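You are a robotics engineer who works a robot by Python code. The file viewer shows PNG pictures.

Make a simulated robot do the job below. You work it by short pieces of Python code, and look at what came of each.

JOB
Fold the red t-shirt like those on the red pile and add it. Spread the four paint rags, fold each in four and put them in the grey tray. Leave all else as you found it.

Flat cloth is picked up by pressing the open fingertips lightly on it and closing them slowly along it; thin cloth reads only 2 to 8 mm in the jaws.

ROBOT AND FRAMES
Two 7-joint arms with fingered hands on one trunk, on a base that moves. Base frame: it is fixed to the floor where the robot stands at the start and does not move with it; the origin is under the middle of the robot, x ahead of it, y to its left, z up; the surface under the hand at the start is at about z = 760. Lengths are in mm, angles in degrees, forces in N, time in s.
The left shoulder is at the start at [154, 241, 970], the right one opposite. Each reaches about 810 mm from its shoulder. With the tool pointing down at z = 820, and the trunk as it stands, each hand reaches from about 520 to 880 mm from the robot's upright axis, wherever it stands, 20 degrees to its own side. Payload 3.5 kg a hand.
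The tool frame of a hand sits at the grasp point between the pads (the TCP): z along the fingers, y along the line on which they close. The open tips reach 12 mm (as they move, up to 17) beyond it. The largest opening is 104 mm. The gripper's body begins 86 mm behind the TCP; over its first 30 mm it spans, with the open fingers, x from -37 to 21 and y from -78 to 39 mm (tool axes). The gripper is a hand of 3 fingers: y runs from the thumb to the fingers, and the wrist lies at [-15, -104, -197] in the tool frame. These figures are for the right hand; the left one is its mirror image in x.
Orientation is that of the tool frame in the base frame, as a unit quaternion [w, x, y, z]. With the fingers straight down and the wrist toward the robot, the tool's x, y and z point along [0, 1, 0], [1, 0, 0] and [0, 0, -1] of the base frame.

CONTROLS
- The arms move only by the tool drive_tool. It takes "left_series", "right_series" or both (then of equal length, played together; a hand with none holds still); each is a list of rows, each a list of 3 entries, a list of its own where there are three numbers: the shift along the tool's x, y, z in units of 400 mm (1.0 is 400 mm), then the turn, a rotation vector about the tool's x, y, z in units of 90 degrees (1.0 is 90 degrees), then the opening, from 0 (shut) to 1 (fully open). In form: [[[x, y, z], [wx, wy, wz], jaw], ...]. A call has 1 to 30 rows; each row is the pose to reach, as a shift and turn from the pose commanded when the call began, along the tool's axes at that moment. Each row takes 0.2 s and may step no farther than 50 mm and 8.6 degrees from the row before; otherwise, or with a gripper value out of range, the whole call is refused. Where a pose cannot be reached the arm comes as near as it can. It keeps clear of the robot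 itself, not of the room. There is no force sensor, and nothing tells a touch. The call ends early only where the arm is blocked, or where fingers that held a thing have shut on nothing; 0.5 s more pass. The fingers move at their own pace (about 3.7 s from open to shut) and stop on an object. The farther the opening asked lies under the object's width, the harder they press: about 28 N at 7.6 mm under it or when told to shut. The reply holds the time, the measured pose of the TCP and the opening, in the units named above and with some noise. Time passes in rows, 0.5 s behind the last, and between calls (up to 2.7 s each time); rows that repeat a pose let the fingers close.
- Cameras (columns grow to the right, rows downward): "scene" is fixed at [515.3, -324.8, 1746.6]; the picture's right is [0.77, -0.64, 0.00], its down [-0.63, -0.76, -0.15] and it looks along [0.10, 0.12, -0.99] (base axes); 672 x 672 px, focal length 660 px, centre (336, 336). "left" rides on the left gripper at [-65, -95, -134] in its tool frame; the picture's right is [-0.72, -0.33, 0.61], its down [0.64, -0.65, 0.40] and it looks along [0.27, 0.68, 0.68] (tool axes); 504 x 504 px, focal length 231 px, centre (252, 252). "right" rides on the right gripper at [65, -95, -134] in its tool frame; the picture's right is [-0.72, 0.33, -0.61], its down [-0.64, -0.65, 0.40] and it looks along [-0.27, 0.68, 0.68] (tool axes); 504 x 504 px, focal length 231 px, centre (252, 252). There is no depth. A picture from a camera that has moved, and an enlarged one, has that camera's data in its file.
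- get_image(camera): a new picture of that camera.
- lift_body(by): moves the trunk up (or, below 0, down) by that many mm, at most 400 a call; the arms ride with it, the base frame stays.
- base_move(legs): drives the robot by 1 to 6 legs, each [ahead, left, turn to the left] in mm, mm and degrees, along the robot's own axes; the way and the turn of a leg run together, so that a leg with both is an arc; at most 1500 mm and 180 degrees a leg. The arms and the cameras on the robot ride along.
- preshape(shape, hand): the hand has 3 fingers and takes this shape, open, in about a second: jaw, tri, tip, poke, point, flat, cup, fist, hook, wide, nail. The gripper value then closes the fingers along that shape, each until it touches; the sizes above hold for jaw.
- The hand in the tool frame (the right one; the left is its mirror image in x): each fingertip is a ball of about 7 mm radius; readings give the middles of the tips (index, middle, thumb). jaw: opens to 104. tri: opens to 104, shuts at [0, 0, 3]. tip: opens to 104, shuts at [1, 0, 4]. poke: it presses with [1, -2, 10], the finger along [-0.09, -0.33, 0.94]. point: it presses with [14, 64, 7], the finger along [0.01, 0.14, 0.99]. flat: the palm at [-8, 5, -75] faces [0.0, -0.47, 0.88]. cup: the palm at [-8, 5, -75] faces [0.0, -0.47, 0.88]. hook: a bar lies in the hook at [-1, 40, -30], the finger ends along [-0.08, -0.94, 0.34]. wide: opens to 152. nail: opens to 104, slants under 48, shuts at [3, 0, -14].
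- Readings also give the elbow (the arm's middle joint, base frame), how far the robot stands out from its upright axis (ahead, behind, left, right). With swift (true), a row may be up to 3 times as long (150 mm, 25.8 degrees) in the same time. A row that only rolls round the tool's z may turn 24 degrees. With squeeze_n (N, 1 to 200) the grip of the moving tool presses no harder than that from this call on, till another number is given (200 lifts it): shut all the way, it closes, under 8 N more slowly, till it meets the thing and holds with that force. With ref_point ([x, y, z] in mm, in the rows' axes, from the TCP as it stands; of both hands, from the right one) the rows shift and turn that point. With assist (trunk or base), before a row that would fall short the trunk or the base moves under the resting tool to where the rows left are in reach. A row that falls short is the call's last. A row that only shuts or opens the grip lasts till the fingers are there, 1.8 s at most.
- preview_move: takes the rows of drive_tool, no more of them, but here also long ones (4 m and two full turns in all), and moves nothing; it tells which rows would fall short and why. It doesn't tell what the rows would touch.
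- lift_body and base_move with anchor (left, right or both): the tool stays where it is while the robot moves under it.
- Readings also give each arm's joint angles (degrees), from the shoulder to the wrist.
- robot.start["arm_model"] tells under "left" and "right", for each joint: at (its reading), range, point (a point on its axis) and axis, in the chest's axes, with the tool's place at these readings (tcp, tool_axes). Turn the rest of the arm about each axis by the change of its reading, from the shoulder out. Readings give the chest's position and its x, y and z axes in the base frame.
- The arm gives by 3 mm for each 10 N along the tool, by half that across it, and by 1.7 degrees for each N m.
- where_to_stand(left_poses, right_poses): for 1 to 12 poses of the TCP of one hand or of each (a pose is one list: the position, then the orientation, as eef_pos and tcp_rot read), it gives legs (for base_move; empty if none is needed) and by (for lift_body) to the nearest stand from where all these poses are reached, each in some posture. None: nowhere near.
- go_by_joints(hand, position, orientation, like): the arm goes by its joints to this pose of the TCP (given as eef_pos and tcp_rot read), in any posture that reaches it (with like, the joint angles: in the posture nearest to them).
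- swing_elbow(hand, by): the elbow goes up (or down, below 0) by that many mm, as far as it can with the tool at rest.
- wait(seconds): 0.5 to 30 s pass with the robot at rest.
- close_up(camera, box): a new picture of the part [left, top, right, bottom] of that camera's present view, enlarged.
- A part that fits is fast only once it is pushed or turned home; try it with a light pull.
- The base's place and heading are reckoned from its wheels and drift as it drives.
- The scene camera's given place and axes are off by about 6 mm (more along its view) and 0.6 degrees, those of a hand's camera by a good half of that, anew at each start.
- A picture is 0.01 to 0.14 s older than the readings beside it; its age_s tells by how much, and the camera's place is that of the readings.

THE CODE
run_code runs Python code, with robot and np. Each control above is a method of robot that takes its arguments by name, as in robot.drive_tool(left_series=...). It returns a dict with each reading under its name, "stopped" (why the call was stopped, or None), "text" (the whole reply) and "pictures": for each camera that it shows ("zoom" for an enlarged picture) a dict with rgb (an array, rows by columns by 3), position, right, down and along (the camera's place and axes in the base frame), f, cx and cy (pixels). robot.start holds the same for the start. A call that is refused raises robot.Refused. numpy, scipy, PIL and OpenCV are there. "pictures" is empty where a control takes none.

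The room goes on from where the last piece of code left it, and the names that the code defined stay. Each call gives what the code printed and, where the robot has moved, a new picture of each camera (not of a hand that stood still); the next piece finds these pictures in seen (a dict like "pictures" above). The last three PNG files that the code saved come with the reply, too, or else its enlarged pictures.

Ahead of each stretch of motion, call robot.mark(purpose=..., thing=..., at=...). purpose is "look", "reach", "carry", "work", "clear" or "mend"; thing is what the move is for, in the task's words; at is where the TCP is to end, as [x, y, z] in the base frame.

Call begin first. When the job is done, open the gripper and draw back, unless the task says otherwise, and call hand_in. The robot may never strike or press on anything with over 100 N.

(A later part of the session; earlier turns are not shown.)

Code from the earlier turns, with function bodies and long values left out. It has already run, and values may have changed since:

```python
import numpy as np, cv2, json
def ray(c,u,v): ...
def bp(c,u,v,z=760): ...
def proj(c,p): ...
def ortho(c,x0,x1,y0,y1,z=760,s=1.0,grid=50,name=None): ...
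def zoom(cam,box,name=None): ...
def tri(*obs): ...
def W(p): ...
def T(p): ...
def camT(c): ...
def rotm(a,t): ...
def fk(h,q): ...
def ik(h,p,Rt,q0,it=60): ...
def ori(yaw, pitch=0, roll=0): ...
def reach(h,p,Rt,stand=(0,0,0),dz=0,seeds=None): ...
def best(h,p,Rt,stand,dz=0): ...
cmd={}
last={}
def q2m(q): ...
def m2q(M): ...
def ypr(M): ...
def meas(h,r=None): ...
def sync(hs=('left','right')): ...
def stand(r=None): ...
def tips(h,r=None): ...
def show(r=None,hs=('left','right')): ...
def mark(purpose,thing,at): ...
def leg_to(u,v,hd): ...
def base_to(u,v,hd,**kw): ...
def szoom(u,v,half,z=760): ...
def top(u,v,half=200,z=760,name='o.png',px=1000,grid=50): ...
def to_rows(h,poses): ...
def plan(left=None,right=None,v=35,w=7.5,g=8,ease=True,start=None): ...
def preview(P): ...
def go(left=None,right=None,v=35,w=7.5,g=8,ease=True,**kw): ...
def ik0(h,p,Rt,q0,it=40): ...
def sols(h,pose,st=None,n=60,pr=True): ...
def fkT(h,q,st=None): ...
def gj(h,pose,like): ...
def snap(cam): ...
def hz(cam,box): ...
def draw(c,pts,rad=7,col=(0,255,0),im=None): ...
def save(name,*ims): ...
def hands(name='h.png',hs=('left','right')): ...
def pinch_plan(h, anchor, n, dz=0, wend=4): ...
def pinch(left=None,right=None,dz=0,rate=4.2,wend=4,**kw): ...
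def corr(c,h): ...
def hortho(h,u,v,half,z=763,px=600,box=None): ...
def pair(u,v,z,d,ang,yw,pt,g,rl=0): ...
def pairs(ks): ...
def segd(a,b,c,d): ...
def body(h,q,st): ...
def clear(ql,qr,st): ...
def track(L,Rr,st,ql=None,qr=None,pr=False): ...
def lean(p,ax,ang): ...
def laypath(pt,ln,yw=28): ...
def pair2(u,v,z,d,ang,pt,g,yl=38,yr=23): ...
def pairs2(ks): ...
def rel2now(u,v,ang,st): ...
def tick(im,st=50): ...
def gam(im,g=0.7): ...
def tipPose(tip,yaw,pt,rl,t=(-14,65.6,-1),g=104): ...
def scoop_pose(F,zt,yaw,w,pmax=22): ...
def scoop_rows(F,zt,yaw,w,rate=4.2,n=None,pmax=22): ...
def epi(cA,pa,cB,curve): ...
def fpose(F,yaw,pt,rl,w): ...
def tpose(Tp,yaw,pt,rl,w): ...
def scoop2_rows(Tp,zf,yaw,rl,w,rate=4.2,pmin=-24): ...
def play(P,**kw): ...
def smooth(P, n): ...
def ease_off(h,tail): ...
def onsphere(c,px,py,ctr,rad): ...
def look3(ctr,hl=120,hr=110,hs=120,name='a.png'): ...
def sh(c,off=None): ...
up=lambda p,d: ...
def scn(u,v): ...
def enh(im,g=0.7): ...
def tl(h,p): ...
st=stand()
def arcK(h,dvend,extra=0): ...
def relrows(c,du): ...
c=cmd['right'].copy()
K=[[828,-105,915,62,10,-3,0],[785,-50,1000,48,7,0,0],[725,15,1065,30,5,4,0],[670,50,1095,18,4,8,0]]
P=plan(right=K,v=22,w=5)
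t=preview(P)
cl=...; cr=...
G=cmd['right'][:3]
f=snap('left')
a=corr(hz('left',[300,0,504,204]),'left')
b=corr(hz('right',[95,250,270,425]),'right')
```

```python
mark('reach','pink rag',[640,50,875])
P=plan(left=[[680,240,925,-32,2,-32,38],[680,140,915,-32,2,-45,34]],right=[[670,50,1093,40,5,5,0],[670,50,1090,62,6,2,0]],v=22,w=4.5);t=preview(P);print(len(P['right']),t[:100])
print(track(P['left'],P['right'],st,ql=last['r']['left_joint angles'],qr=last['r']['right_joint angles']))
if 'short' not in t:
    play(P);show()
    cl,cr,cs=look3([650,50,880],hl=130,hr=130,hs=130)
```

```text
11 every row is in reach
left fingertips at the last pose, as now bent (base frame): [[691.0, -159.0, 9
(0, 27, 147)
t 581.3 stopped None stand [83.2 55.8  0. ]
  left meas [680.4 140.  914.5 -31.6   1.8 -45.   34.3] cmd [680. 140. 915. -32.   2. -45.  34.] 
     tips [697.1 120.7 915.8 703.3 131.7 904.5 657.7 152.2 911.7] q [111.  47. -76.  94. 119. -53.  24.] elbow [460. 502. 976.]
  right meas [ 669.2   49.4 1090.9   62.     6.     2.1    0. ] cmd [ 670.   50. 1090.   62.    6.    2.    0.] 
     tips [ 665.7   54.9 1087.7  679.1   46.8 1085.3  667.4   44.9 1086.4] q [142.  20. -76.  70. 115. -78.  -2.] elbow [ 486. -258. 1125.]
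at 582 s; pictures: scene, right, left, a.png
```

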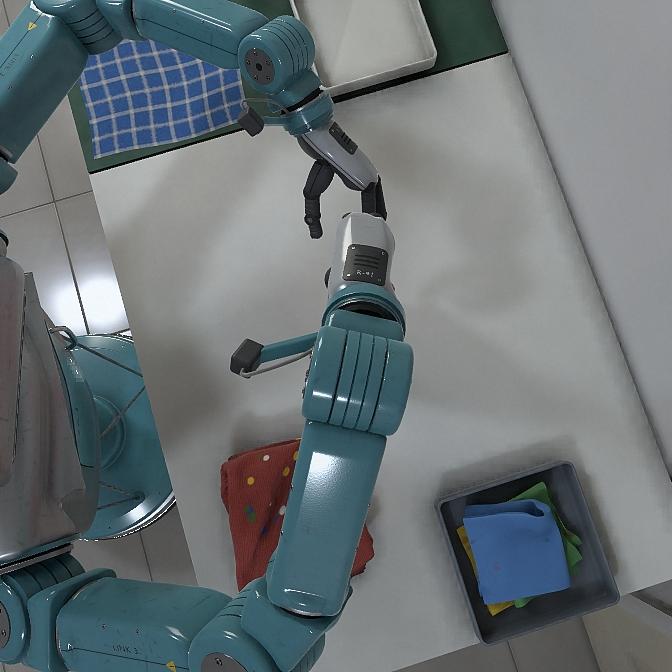

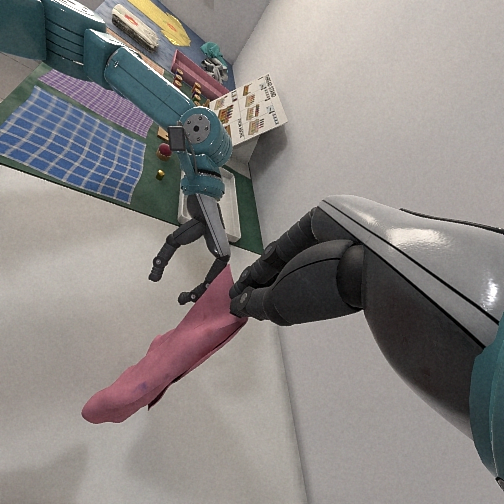

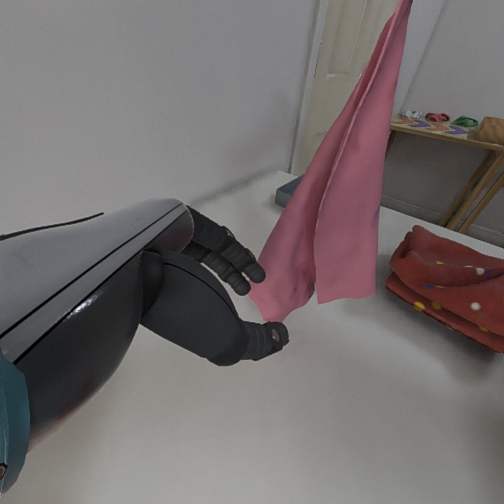

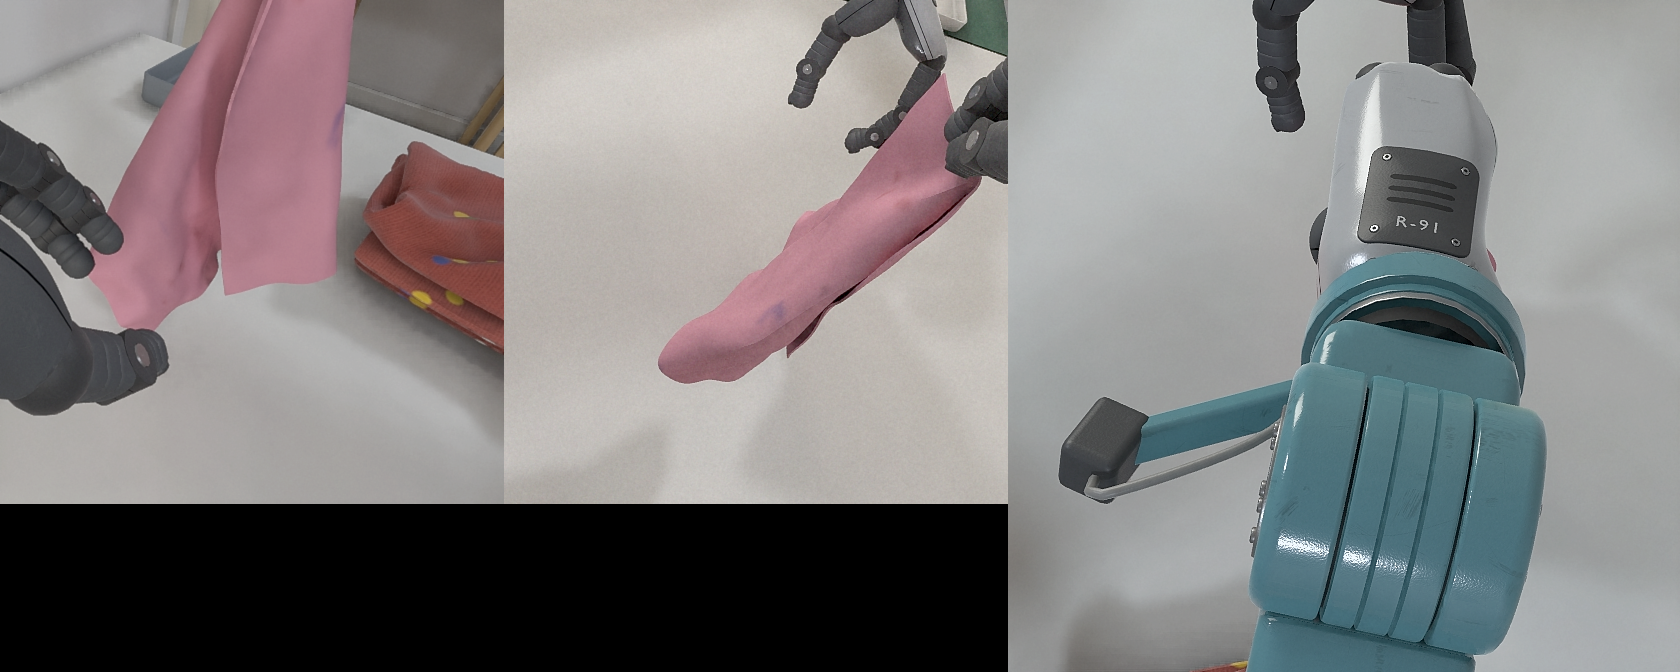

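```python
G=cmd['right'][:3]
cl,cr,cs=look3([650,45,880],hl=70,hr=70,hs=130)
```

```text
at 582 s; pictures: a.png
```

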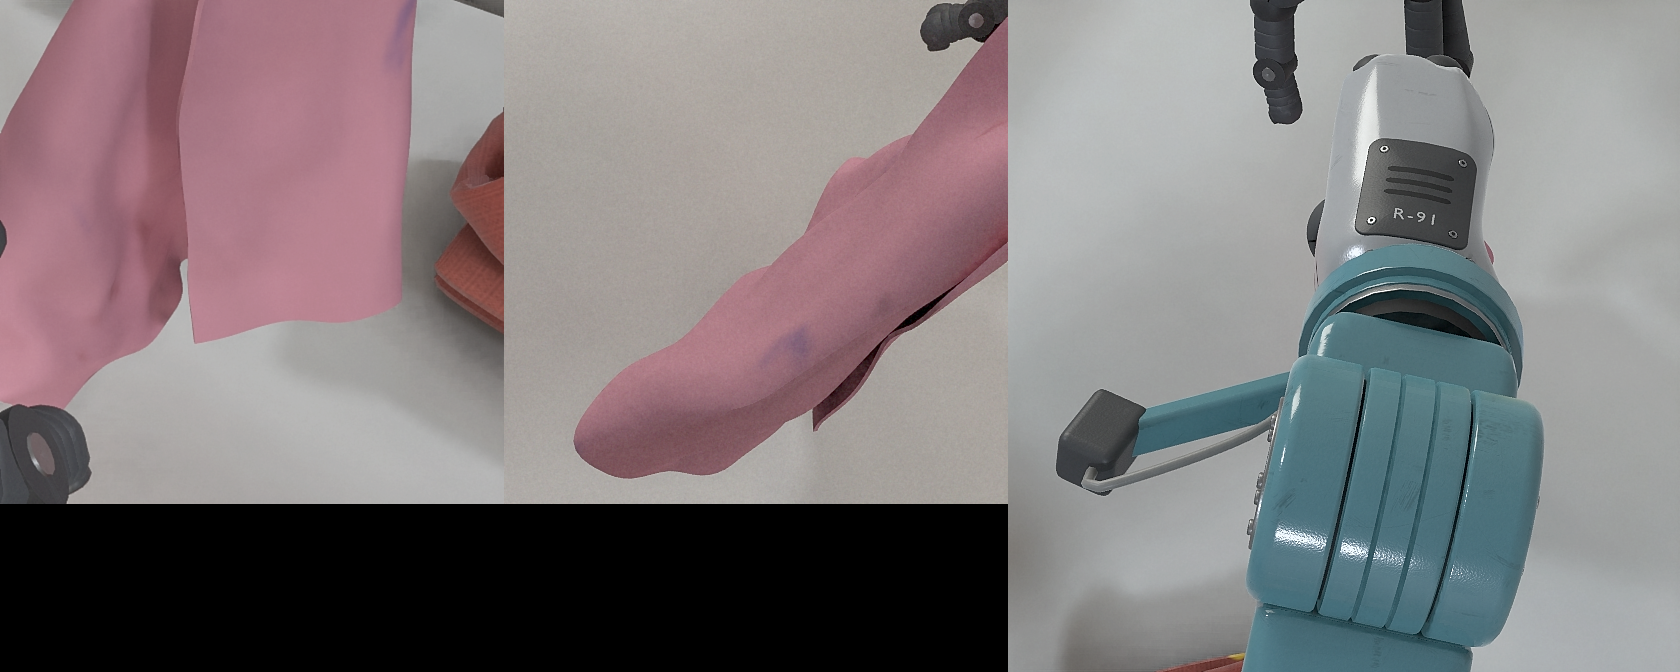

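```python
print('stain',tri((cl,398,50),(cr,787-504,348)))
sil=[(x-504,y) for x,y in[(575,435),(600,390),(630,363),(670,345),(705,317),(735,282),(765,267),(805,232),(860,180),(912,137),(950,80),(1008,20)]]
print('corner on silhouette',epi(cl,(195,343),cr,sil))
for rad in(230,235,240,245):
    p=onsphere(cl,195,343,G,rad)[1];print(rad,p,proj(cr,p)+[504,0])
for px in[(188,260),(180,120),(195,0)]:print('edge',px,epi(cl,px,cr,sil))
for px in[(290,321),(400,303)]:print('low',px,epi(cl,px,cr,sil))
print('fold',epi(cl,(402,300),cr,[(x-504,y) for x,y in[(600,390),(575,435),(590,465),(630,478),(670,471)]]))
```

```text
stain (array([645.7,  10.4, 939.9]), [0.8, 0.8])
corner on silhouette (array([658.8,  46.4, 838. ]), [0.1, 0.1])
230 [654.7  66.7 861.1] [764.2 204.7]
235 [655.6  62.  855.7] [760.6 221.2]
240 [656.5  57.4 850.5] [757.  237.2]
245 [657.4  52.9 845.3] [753.6 252.8]
edge (188, 260) (array([667.3,  55.1, 877.7]), [0.1, 0.1])
edge (180, 120) (array([676.6,  68.7, 931.5]), [0.2, 0.2])
edge (195, 0) (array([677.3,  79.1, 968.4]), [0.1, 0.1])
low (290, 321) (array([637.9,  26. , 847.7]), [0.0, 0.0])
low (400, 303) (array([613.3,   4. , 856.8]), [0.0, 0.0])
fold (array([613.3,   5.2, 859.3]), [0.0, 0.0])
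at 582 s; pictures: none, as the robot has not moved
```

```python
a=corr(hz('left',[220,130,420,330]),'left');save('a.png',enh(a['rgb'],1.0))
s2=[(x-504,y) for x,y in[(805,232),(820,195),(848,160),(865,157),(890,143),(912,136)]]
for px in[(0,135),(30,70),(65,0)]: print(px,epi(cl,px,cr,s2))
for px in[(820,195),(848,160),(890,143)]:
    o,d=ray(cr,px[0]-504,px[1]);print(px,[((o+d*t).round().tolist(),proj(a,o+d*t).round().tolist()) for t in(360,390,420)])
```

```text
(0, 135) (array([704.5,  85.2, 910.6]), [13.2, 13.2])
(30, 70) (array([698.9,  80. , 929.8]), [15.4, 15.4])
(65, 0) (array([693.1,  74.9, 948.6]), [17.3, 17.3])
(820, 195) [([668.0, 66.0, 882.0], [231.0, 386.0]), ([677.0, 73.0, 854.0], [191.0, 429.0]), ([685.0, 80.0, 826.0], [157.0, 467.0])]
(848, 160) [([675.0, 77.0, 888.0], [204.0, 384.0]), ([684.0, 85.0, 860.0], [162.0, 429.0]), ([694.0, 93.0, 833.0], [126.0, 467.0])]
(890, 143) [([689.0, 83.0, 894.0], [170.0, 364.0]), ([699.0, 91.0, 867.0], [128.0, 408.0]), ([709.0, 100.0, 840.0], [92.0, 447.0])]
at 582 s; pictures: a.png
```

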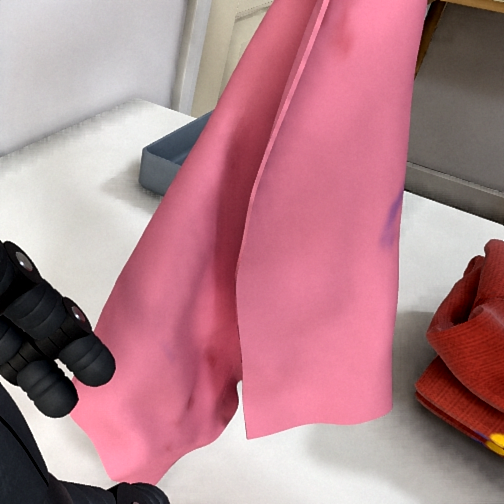

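```python
K=[[663,98,886,-17,2,-46,28],[658,62,868,-15,2,-47,26],[650,41,860,-20,2,-47,26]]
P=plan(left=K,v=20);t=preview(P);print(len(P['left']),t[:100])
if 'short' not in t:
    play(P);show(hs=('left',))
    cl,cr,cs=look3([652,42,862],hl=60,hr=50,hs=130)
```

```text
7 every row is in reach
left fingertips at the last pose, as now bent (base frame): [[629.0, -235.0, 8
t 583.9 stopped None stand [83.2 55.8  0. ]
  left meas [650.8  40.5 858.9 -19.6   2.  -46.8  26.5] cmd [650.  41. 860. -20.   2. -47.  26.] 
     tips [666.7  27.8 861.5 671.8  37.6 848.6 630.4  44.9 856.2] q [114.  41. -92. 112.  79. -32.  74.] elbow [481. 475. 984.]
at 587 s; pictures: scene, left, a.png
```

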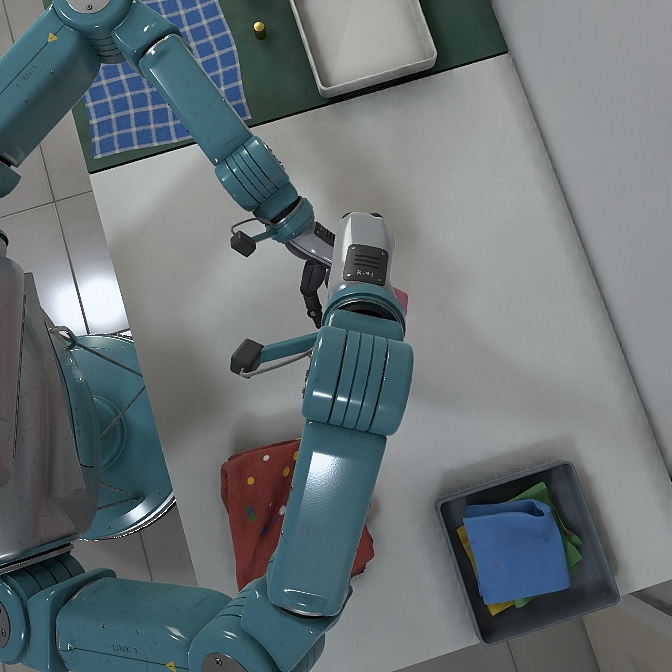

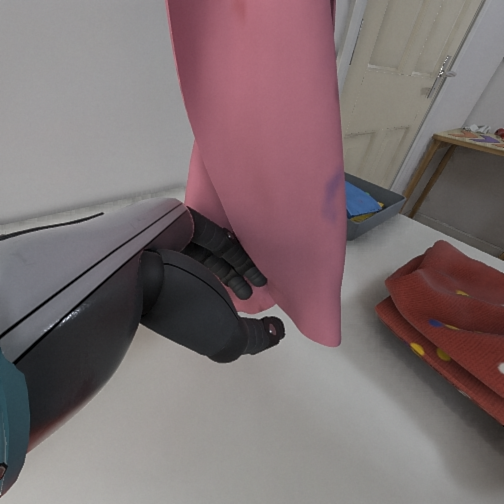

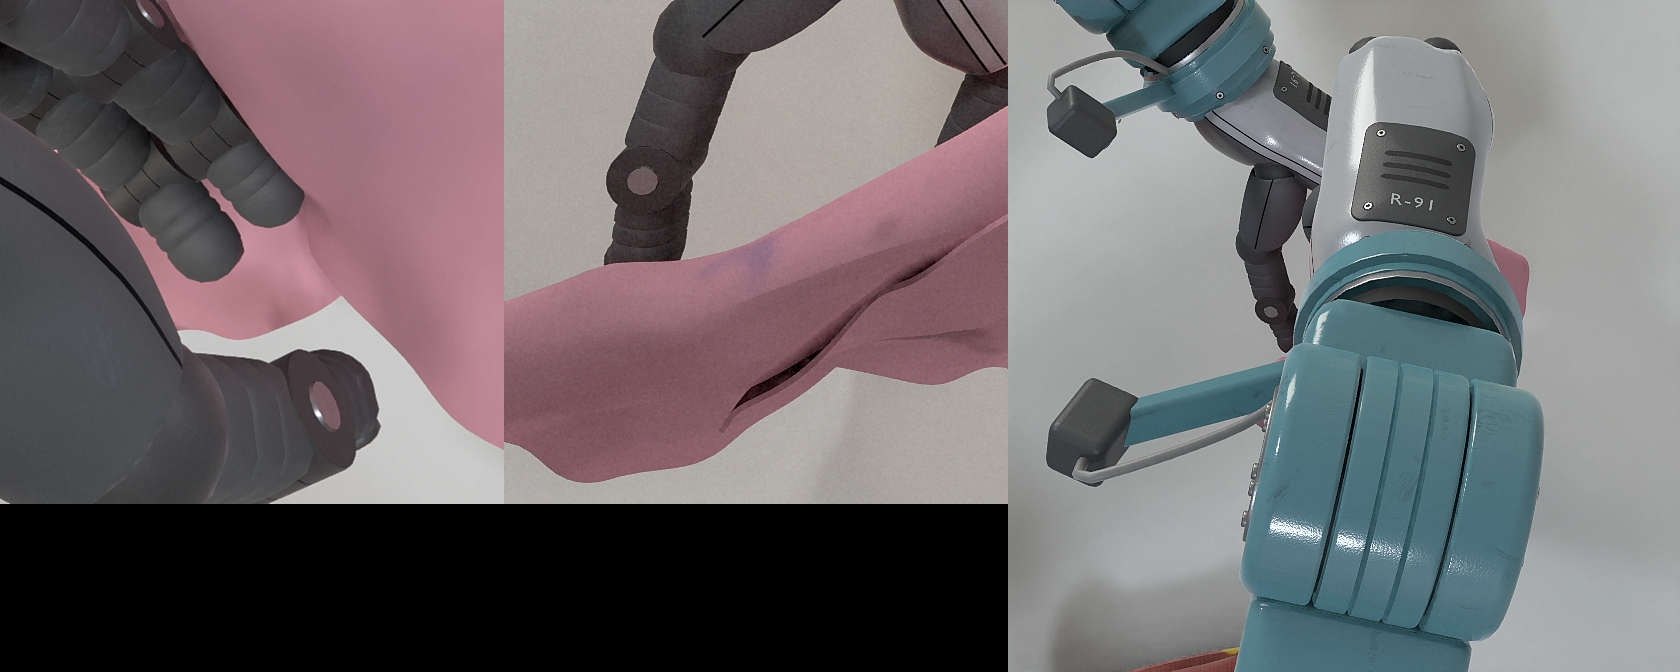

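```python
for rad in(245,251,257):
    p=onsphere(cl,312,258,G,rad)[1];print(rad,p,tl('left',p))
print([tl('left',t) for t in tips('left')])
f=snap('left');p,e=tri((f,334,197),(cr,757-504,258));print('stain',p,e)
a=corr(hz('left',[200,210,300,310]),'left');b=corr(hz('right',[70,270,240,440]),'right')
save('a.png',enh(a['rgb'],1.2),enh(b['rgb'],0.8))
```

```text
245 [657.8  22.5 846.9] [-0.9 12.2 19.2]
251 [661.   18.5 841.1] [ 1.6 16.3 25.1]
257 [664.2  14.7 835.5] [ 4.  20.4 31. ]
[array([-6. , 19.3,  3.5]), array([11. , 20.4,  4.4]), array([ -0.4, -20.8,   3.3])]
stain [628.7  26.9 948.3] [2.4, 2.4]
at 587 s; pictures: a.png
```

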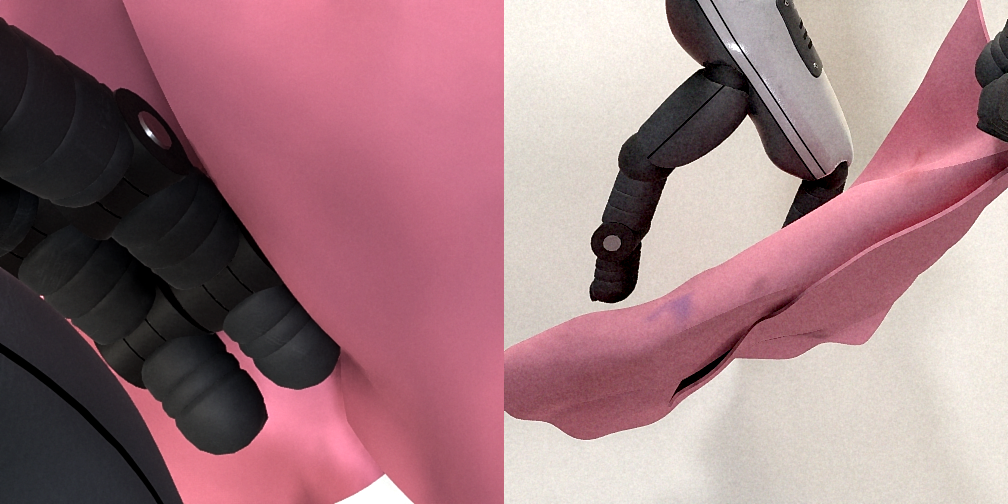

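```python
mark('mend','pink rag',[645,40,860])
K=[[652,64,866,-10,2,-47,30],[648,92,876,10,0,-48,34]]
P=plan(left=K,v=20,w=6);t=preview(P);print(len(P['left']),t[:100])
if 'short' not in t:
    play(P);show(hs=('left',))
```

```text
7 every row is in reach
left fingertips at the last pose, as now bent (base frame): [[652.0, -176.0, 8
t 588.3 stopped None stand [83.2 55.8  0. ]
  left meas [648.9  92.4 875.3  10.2  -0.1 -48.   33.6] cmd [648.  92. 876.  10.   0. -48.  34.] 
     tips [673.   89.8 877.4 672.3 101.  864.  624.9  86.4 872.4] q [112.  47. -86. 131.  45. -59. 124.] elbow [460. 501. 978.]
at 589 s; pictures: scene, left
```

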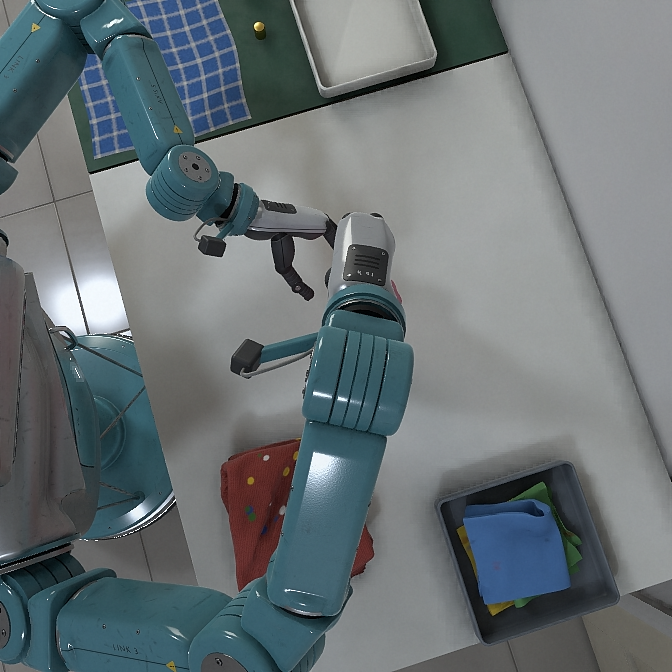

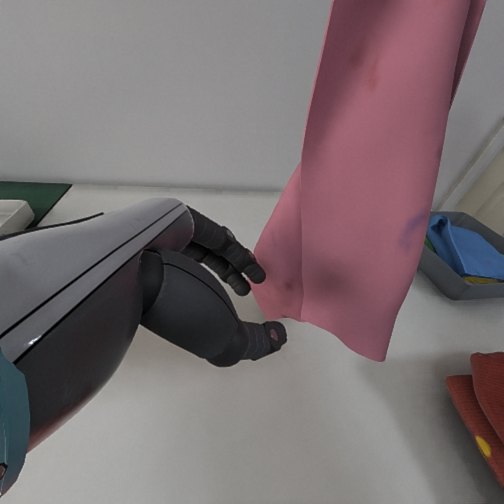

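```python
cl,cr,cs=look3([660,50,870],hl=90,hr=70,hs=130)
```

```text
at 592 s; pictures: a.png
```

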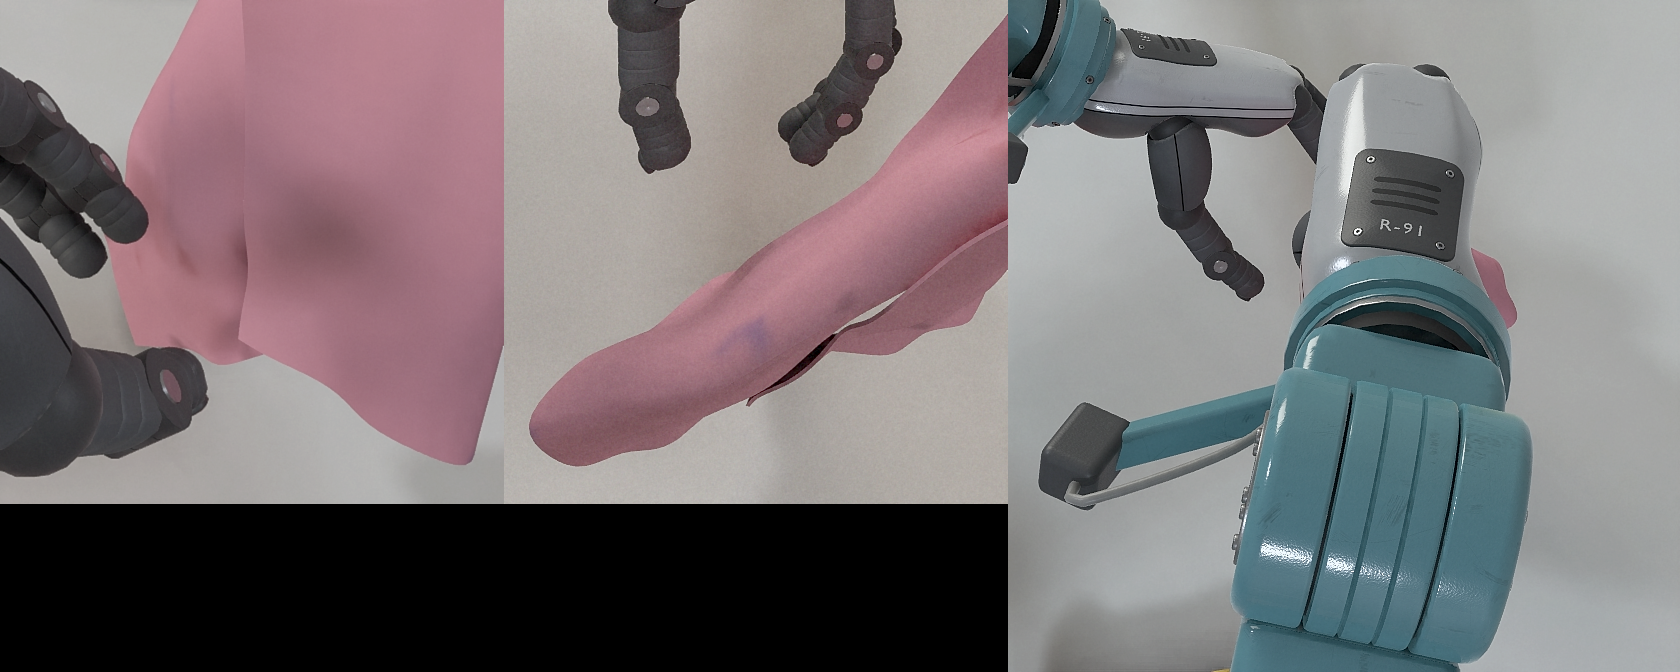

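```python
sil=[(x-504,y) for x,y in[(530,420),(560,380),(600,352),(650,330),(690,295),(710,280),(733,272),(770,245),(810,217),(850,197),(880,170),(920,115),(1008,15)]]
p,e=epi(cl,(239,339),cr,sil);print('corner',p,e,np.linalg.norm(p-G),proj(cr,p)+[504,0])
for rad in(235,240,245,251):
    p=onsphere(cl,239,339,G,rad)[1];print(rad,p,proj(cr,p)+[504,0])
for px in[(247,260),(244,100),(241,0),(325,385),(400,440),(470,462)]:
    p,e=epi(cl,px,cr,sil);print(px,p,e,round(np.linalg.norm(p-G)),(proj(cr,p)+[504,0]).round())
s3=[(x-504,y) for x,y in[(835,351),(890,354),(930,333),(970,319),(990,285)]]
for px in[(112,245),(128,145),(195,0)]: print('back',px,epi(cl,px,cr,s3))
a=corr(hz('left',[230,100,460,330]),'left');b=corr(hz('right',[110,310,200,400]),'right')
save('a.png',enh(a['rgb'],1.3),enh(b['rgb'],1.0))
```

```text
corner [654.8  49.2 837.6] [0.0, 0.0] 252.8428987810148 [717.  277.6]
235 [642.9  58.  856.7] [701.  241.5]
240 [646.3  55.5 851.2] [705.7 252.1]
245 [649.6  53.  845.9] [710.2 262.4]
251 [653.6  50.1 839.5] [715.4 274.1]
(247, 260) [661.6  52.8 869.1] [0.1, 0.1] 221 [763. 250.]
(244, 100) [676.5  62.2 917.4] [0.1, 0.1] 173 [856. 191.]
(241, 0) [678.7  69.8 945. ] [0.2, 0.2] 147 [897. 147.]
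(325, 385) [632.7  30.6 844.5] [0.2, 0.2] 249 [645. 332.]
(400, 440) [612.4  19.  849.8] [0.0, 0.0] 249 [571. 373.]
(470, 462) [603.4   6.2 854.9] [0.7, 0.7] 248 [527. 421.]
back (112, 245) (array([822.2,  46.8, 692.3]), [0.1, 0.1])
back (128, 145) (array([794.7,  53.7, 799.3]), [3.0, 3.0])
back (195, 0) (array([745.1,  44.5, 902.3]), [12.3, 12.3])
at 592 s; pictures: a.png
```

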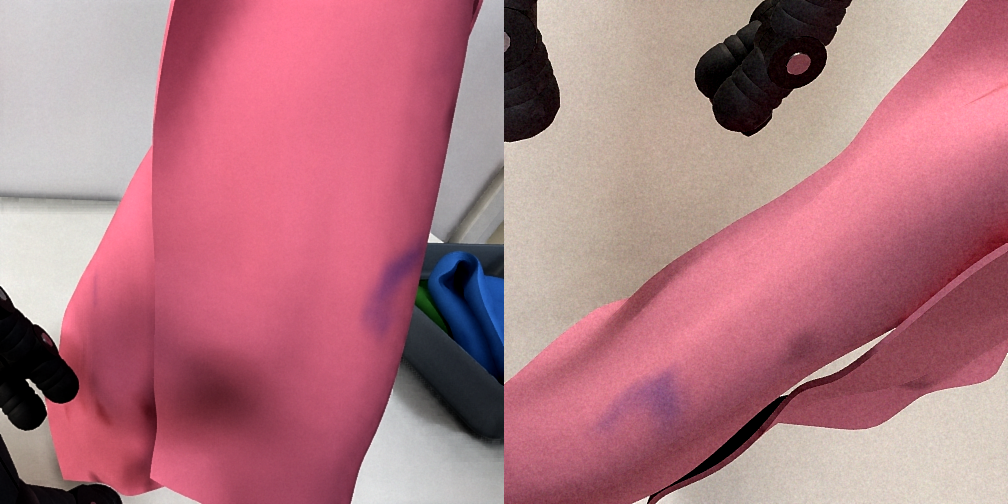

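```python
cl1=cl
mark('reach','pink rag',[652,40,860])
K=[[670,76,868,-14,1,-48,42]]
P=plan(left=K,v=20,w=6);t=preview(P);print(len(P['left']),t[:100])
if 'short' not in t:
    play(P);show(hs=('left',))
    cl,cr,cs=look3([660,50,870],hl=90,hr=70,hs=130)
```

```text
6 every row is in reach
left fingertips at the last pose, as now bent (base frame): [[662.0, -208.0, 8
t 593.4 stopped None stand [83.2 55.8  0. ]
  left meas [671.1  76.1 867.2 -13.7   1.2 -48.2  41.4] cmd [670.  76. 868. -14.   1. -48.  42.] 
     tips [696.3  62.8 870.  699.4  73.6 856.9 643.5  80.9 864.6] q [116.  46. -92. 112.  79. -32.  76.] elbow [464. 497. 987.]
at 595 s; pictures: scene, left, a.png
```

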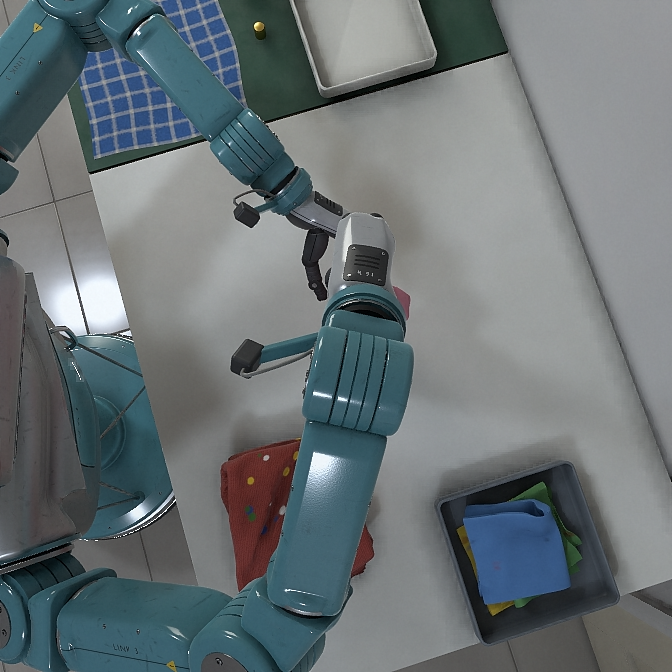

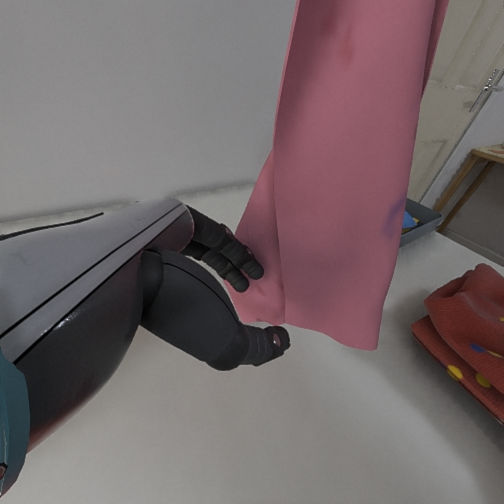

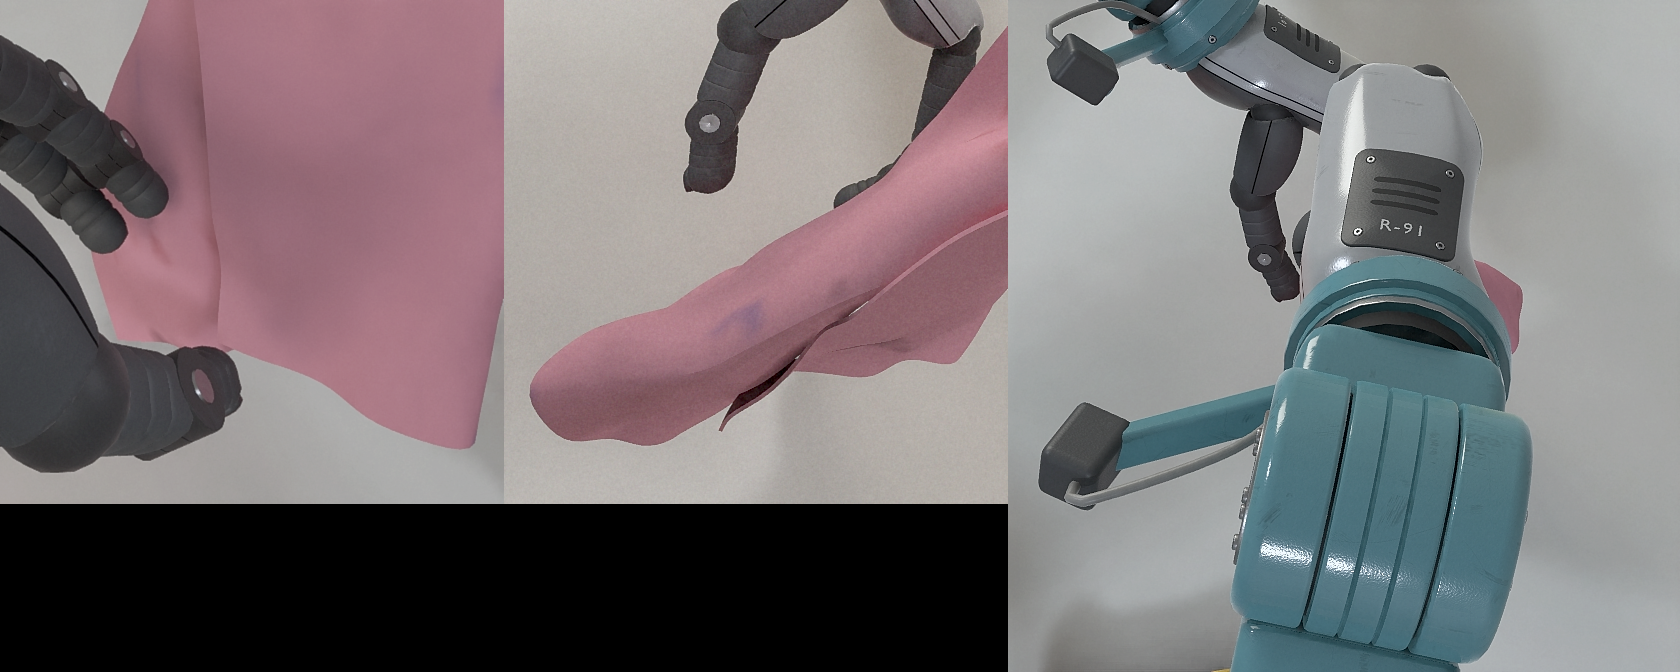

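```python
cl2,cr2=cl,cr
cl,cr,cs=look3([660,50,870],hl=90,hr=70,hs=130)
print(np.abs(cr['rgb'].astype(float)-cr2['rgb']).mean())
print(tri((cl1,239,339),(cl2,217,337)))
for px in[(218,260),(207,150),(197,0)]: print(px,epi(cl2,px,cl1,[(239,339),(247,260),(244,100),(241,0)]))
```

```text
12.081366265642059
(array([677. ,  32.9, 800.8]), [0.8, 0.8])
(218, 260) (array([682.9,  38.1, 839.9]), [0.0, 0.0])
(207, 150) (array([688.8,  49.6, 887.4]), [0.1, 0.1])
(197, 0) (array([689. ,  64. , 936.7]), [0.0, 0.0])
at 595 s; pictures: a.png
```

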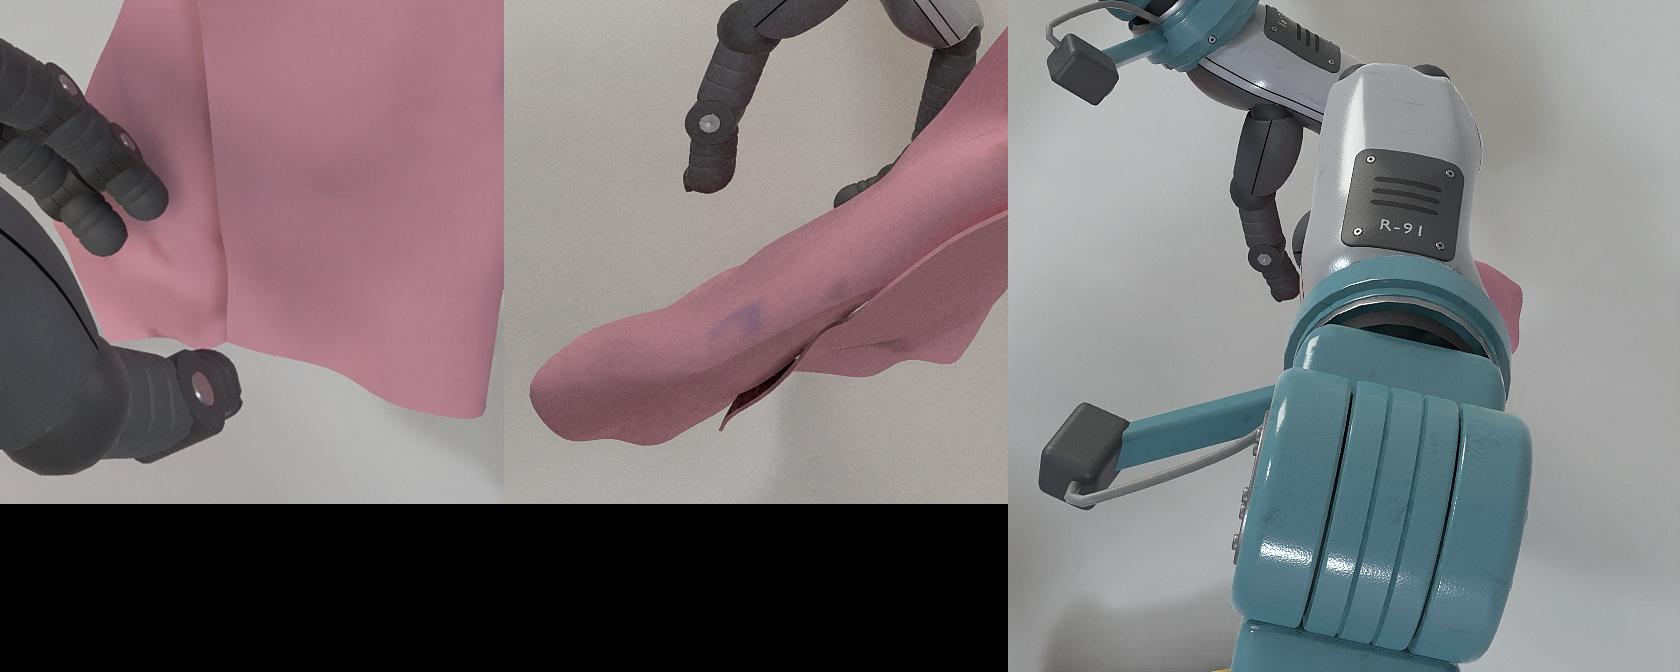

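```python
mark('mend','pink rag',[655,58,1042])
dR=np.array([-15,8,-48,0,0,0,0]);dL=np.array([-15,22,-44,0,0,0,0])
P=plan(left=[cmd['left']+dL],right=[cmd['right']+dR],v=12);t=preview(P);print(len(P['left']),t[:100])
if 'short' not in t:
    play(P);show()
    G=cmd['right'][:3]
```

```text
6 every row is in reach
left fingertips at the last pose, as now bent (base frame): [[661.0, -185.0, 8
t 596.7 stopped None stand [83.2 55.8  0. ]
  left meas [655.7  98.  823.3 -13.6   1.1 -48.2  41.4] cmd [655.  98. 824. -14.   1. -48.  42.] 
     tips [680.9  84.8 826.  683.9  95.5 813.  626.4 102.3 820.4] q [110.  51. -94. 116.  73. -28.  77.] elbow [447. 515. 965.]
  right meas [ 654.2   57.  1042.5   61.8    5.9    2.2    0. ] cmd [ 655.   58. 1042.   62.    6.    2.    0.] 
     tips [ 650.8   62.5 1039.3  664.1   54.4 1036.8  652.4   52.5 1038. ] q [138.  25. -78.  84. 112. -71.   5.] elbow [ 490. -282. 1105.]
at 597 s; pictures: scene, right, left
```

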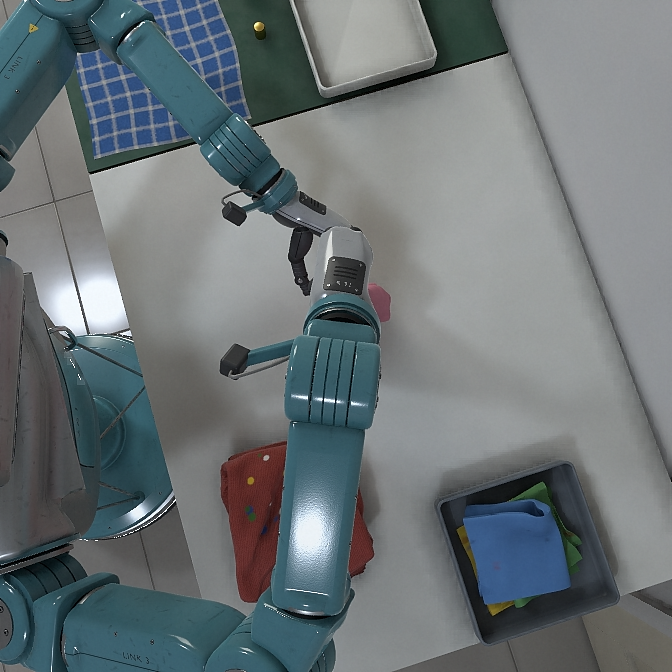

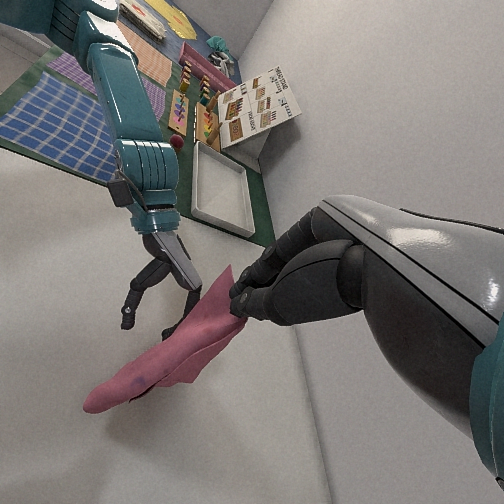

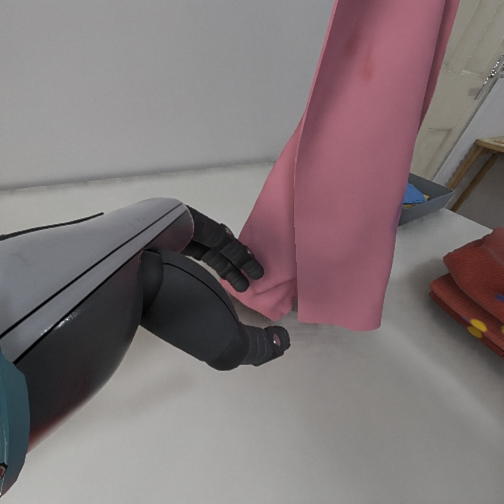

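```python
cl2,cr2,_=look3([648,56,825],hl=100,hr=80,hs=130,name='b.png')
cl,cr,cs=look3([648,56,825],hl=100,hr=80,hs=130)
```

```text
at 598 s; pictures: b.png, a.png
```

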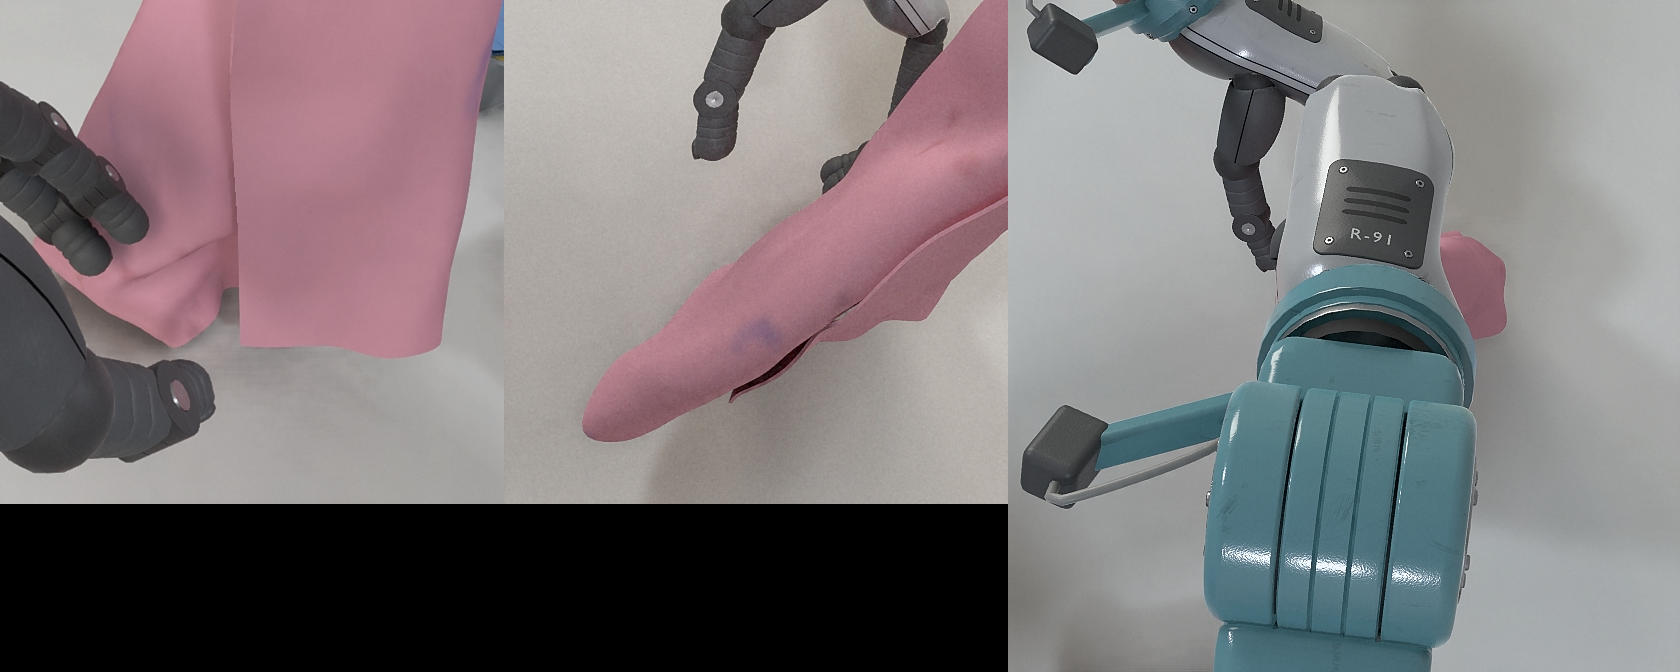

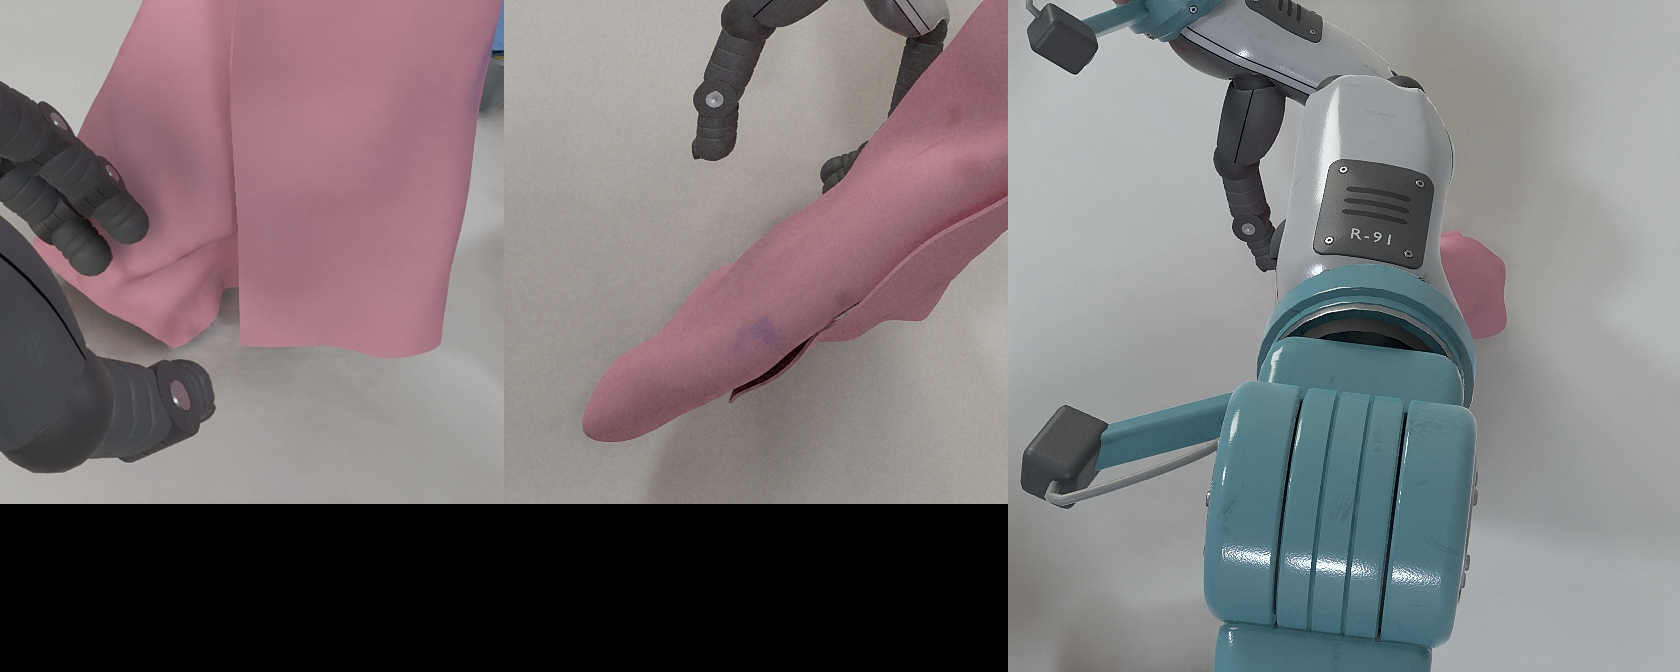

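```python
sil=[(x-504,y) for x,y in[(583,425),(595,385),(620,355),(655,340),(690,297),(712,271),(732,263),(765,232),(800,208),(835,188),(860,155),(900,98),(980,0)]]
p,e=epi(cl,(240,346),cr,sil);print('corner',p,e,np.linalg.norm(p-G),proj(cr,p)+[504,0])
for rad in(245,251,257):
    p=onsphere(cl,240,346,G,rad)[1];print(rad,p,proj(cr,p)+[504,0])
for px in[(239,260),(234,160),(231,60),(320,347),(390,357),(441,345)]:
    p,e=epi(cl,px,cr,sil);print(px,p,e,round(np.linalg.norm(p-G)),(proj(cr,p)+[504,0]).round())
for px in[(178,347),(35,245),(220,305)]: print('back on table',bp(cl,*px,763),bp(cl,*px,780))
print(bp(cs,1460-1008,233,775),bp(cs,1505-1008,270,775))
```

```text
corner [641.   57.6 788.4] [0.1, 0.1] 253.9427713199557 [714.8 269.9]
245 [637.5  64.  797.7] [714.8 249.8]
251 [640.   59.7 791.5] [715.1 263.4]
257 [642.4  55.5 785.3] [715.3 276.6]
(239, 260) [648.9  65.1 829.6] [0.1, 0.1] 213 [767. 231.]
(234, 160) [657.6  70.6 864.3] [0.1, 0.1] 178 [820. 197.]
(231, 60) [660.9  78.7 895.1] [0.1, 0.1] 149 [861. 154.]
(320, 347) [625.   35.7 793.4] [0.1, 0.1] 251 [666. 326.]
(390, 357) [608.1  23.9 801.5] [0.1, 0.1] 247 [615. 361.]
(441, 345) [602.1   4.3 802.6] [0.0, 0.0] 251 [583. 425.]
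back on table [663.  63. 763.] [655.3  72.8 780. ]
back on table [738.1  88.8 763. ] [723.8  96.3 780. ]
back on table [671.2  33.8 763. ] [662.8  46.1 780. ]
[724.7 100.4 775. ] [741.5  74.1 775. ]
at 598 s; pictures: none, as the robot has not moved
```

```python
mark('reach','pink rag',[635,47,810])
K=[[646,72,816,-18,1,-49,35],[635,47,810,-22,1,-50,32]]
P=plan(left=K,v=15,w=6);t=preview(P);print(len(P['left']),t[:100])
if 'short' not in t:
    play(P);show(hs=('left',))
    cl,cr,cs=look3([635,47,812],hl=60,hr=50,hs=130)
```

```text
5 every row is in reach
left fingertips at the last pose, as now bent (base frame): [[619.0, -226.0, 8
t 599.3 stopped None stand [83.2 55.8  0. ]
  left meas [636.   46.5 809.3 -21.5   1.1 -49.9  30.8] cmd [635.  47. 810. -22.   1. -50.  32.] 
     tips [654.8  31.1 812.1 658.7  41.4 799.  614.2  53.  807.3] q [109.  43. -96. 113.  77. -24.  71.] elbow [474. 484. 957.]
at 600 s; pictures: scene, left, a.png
```

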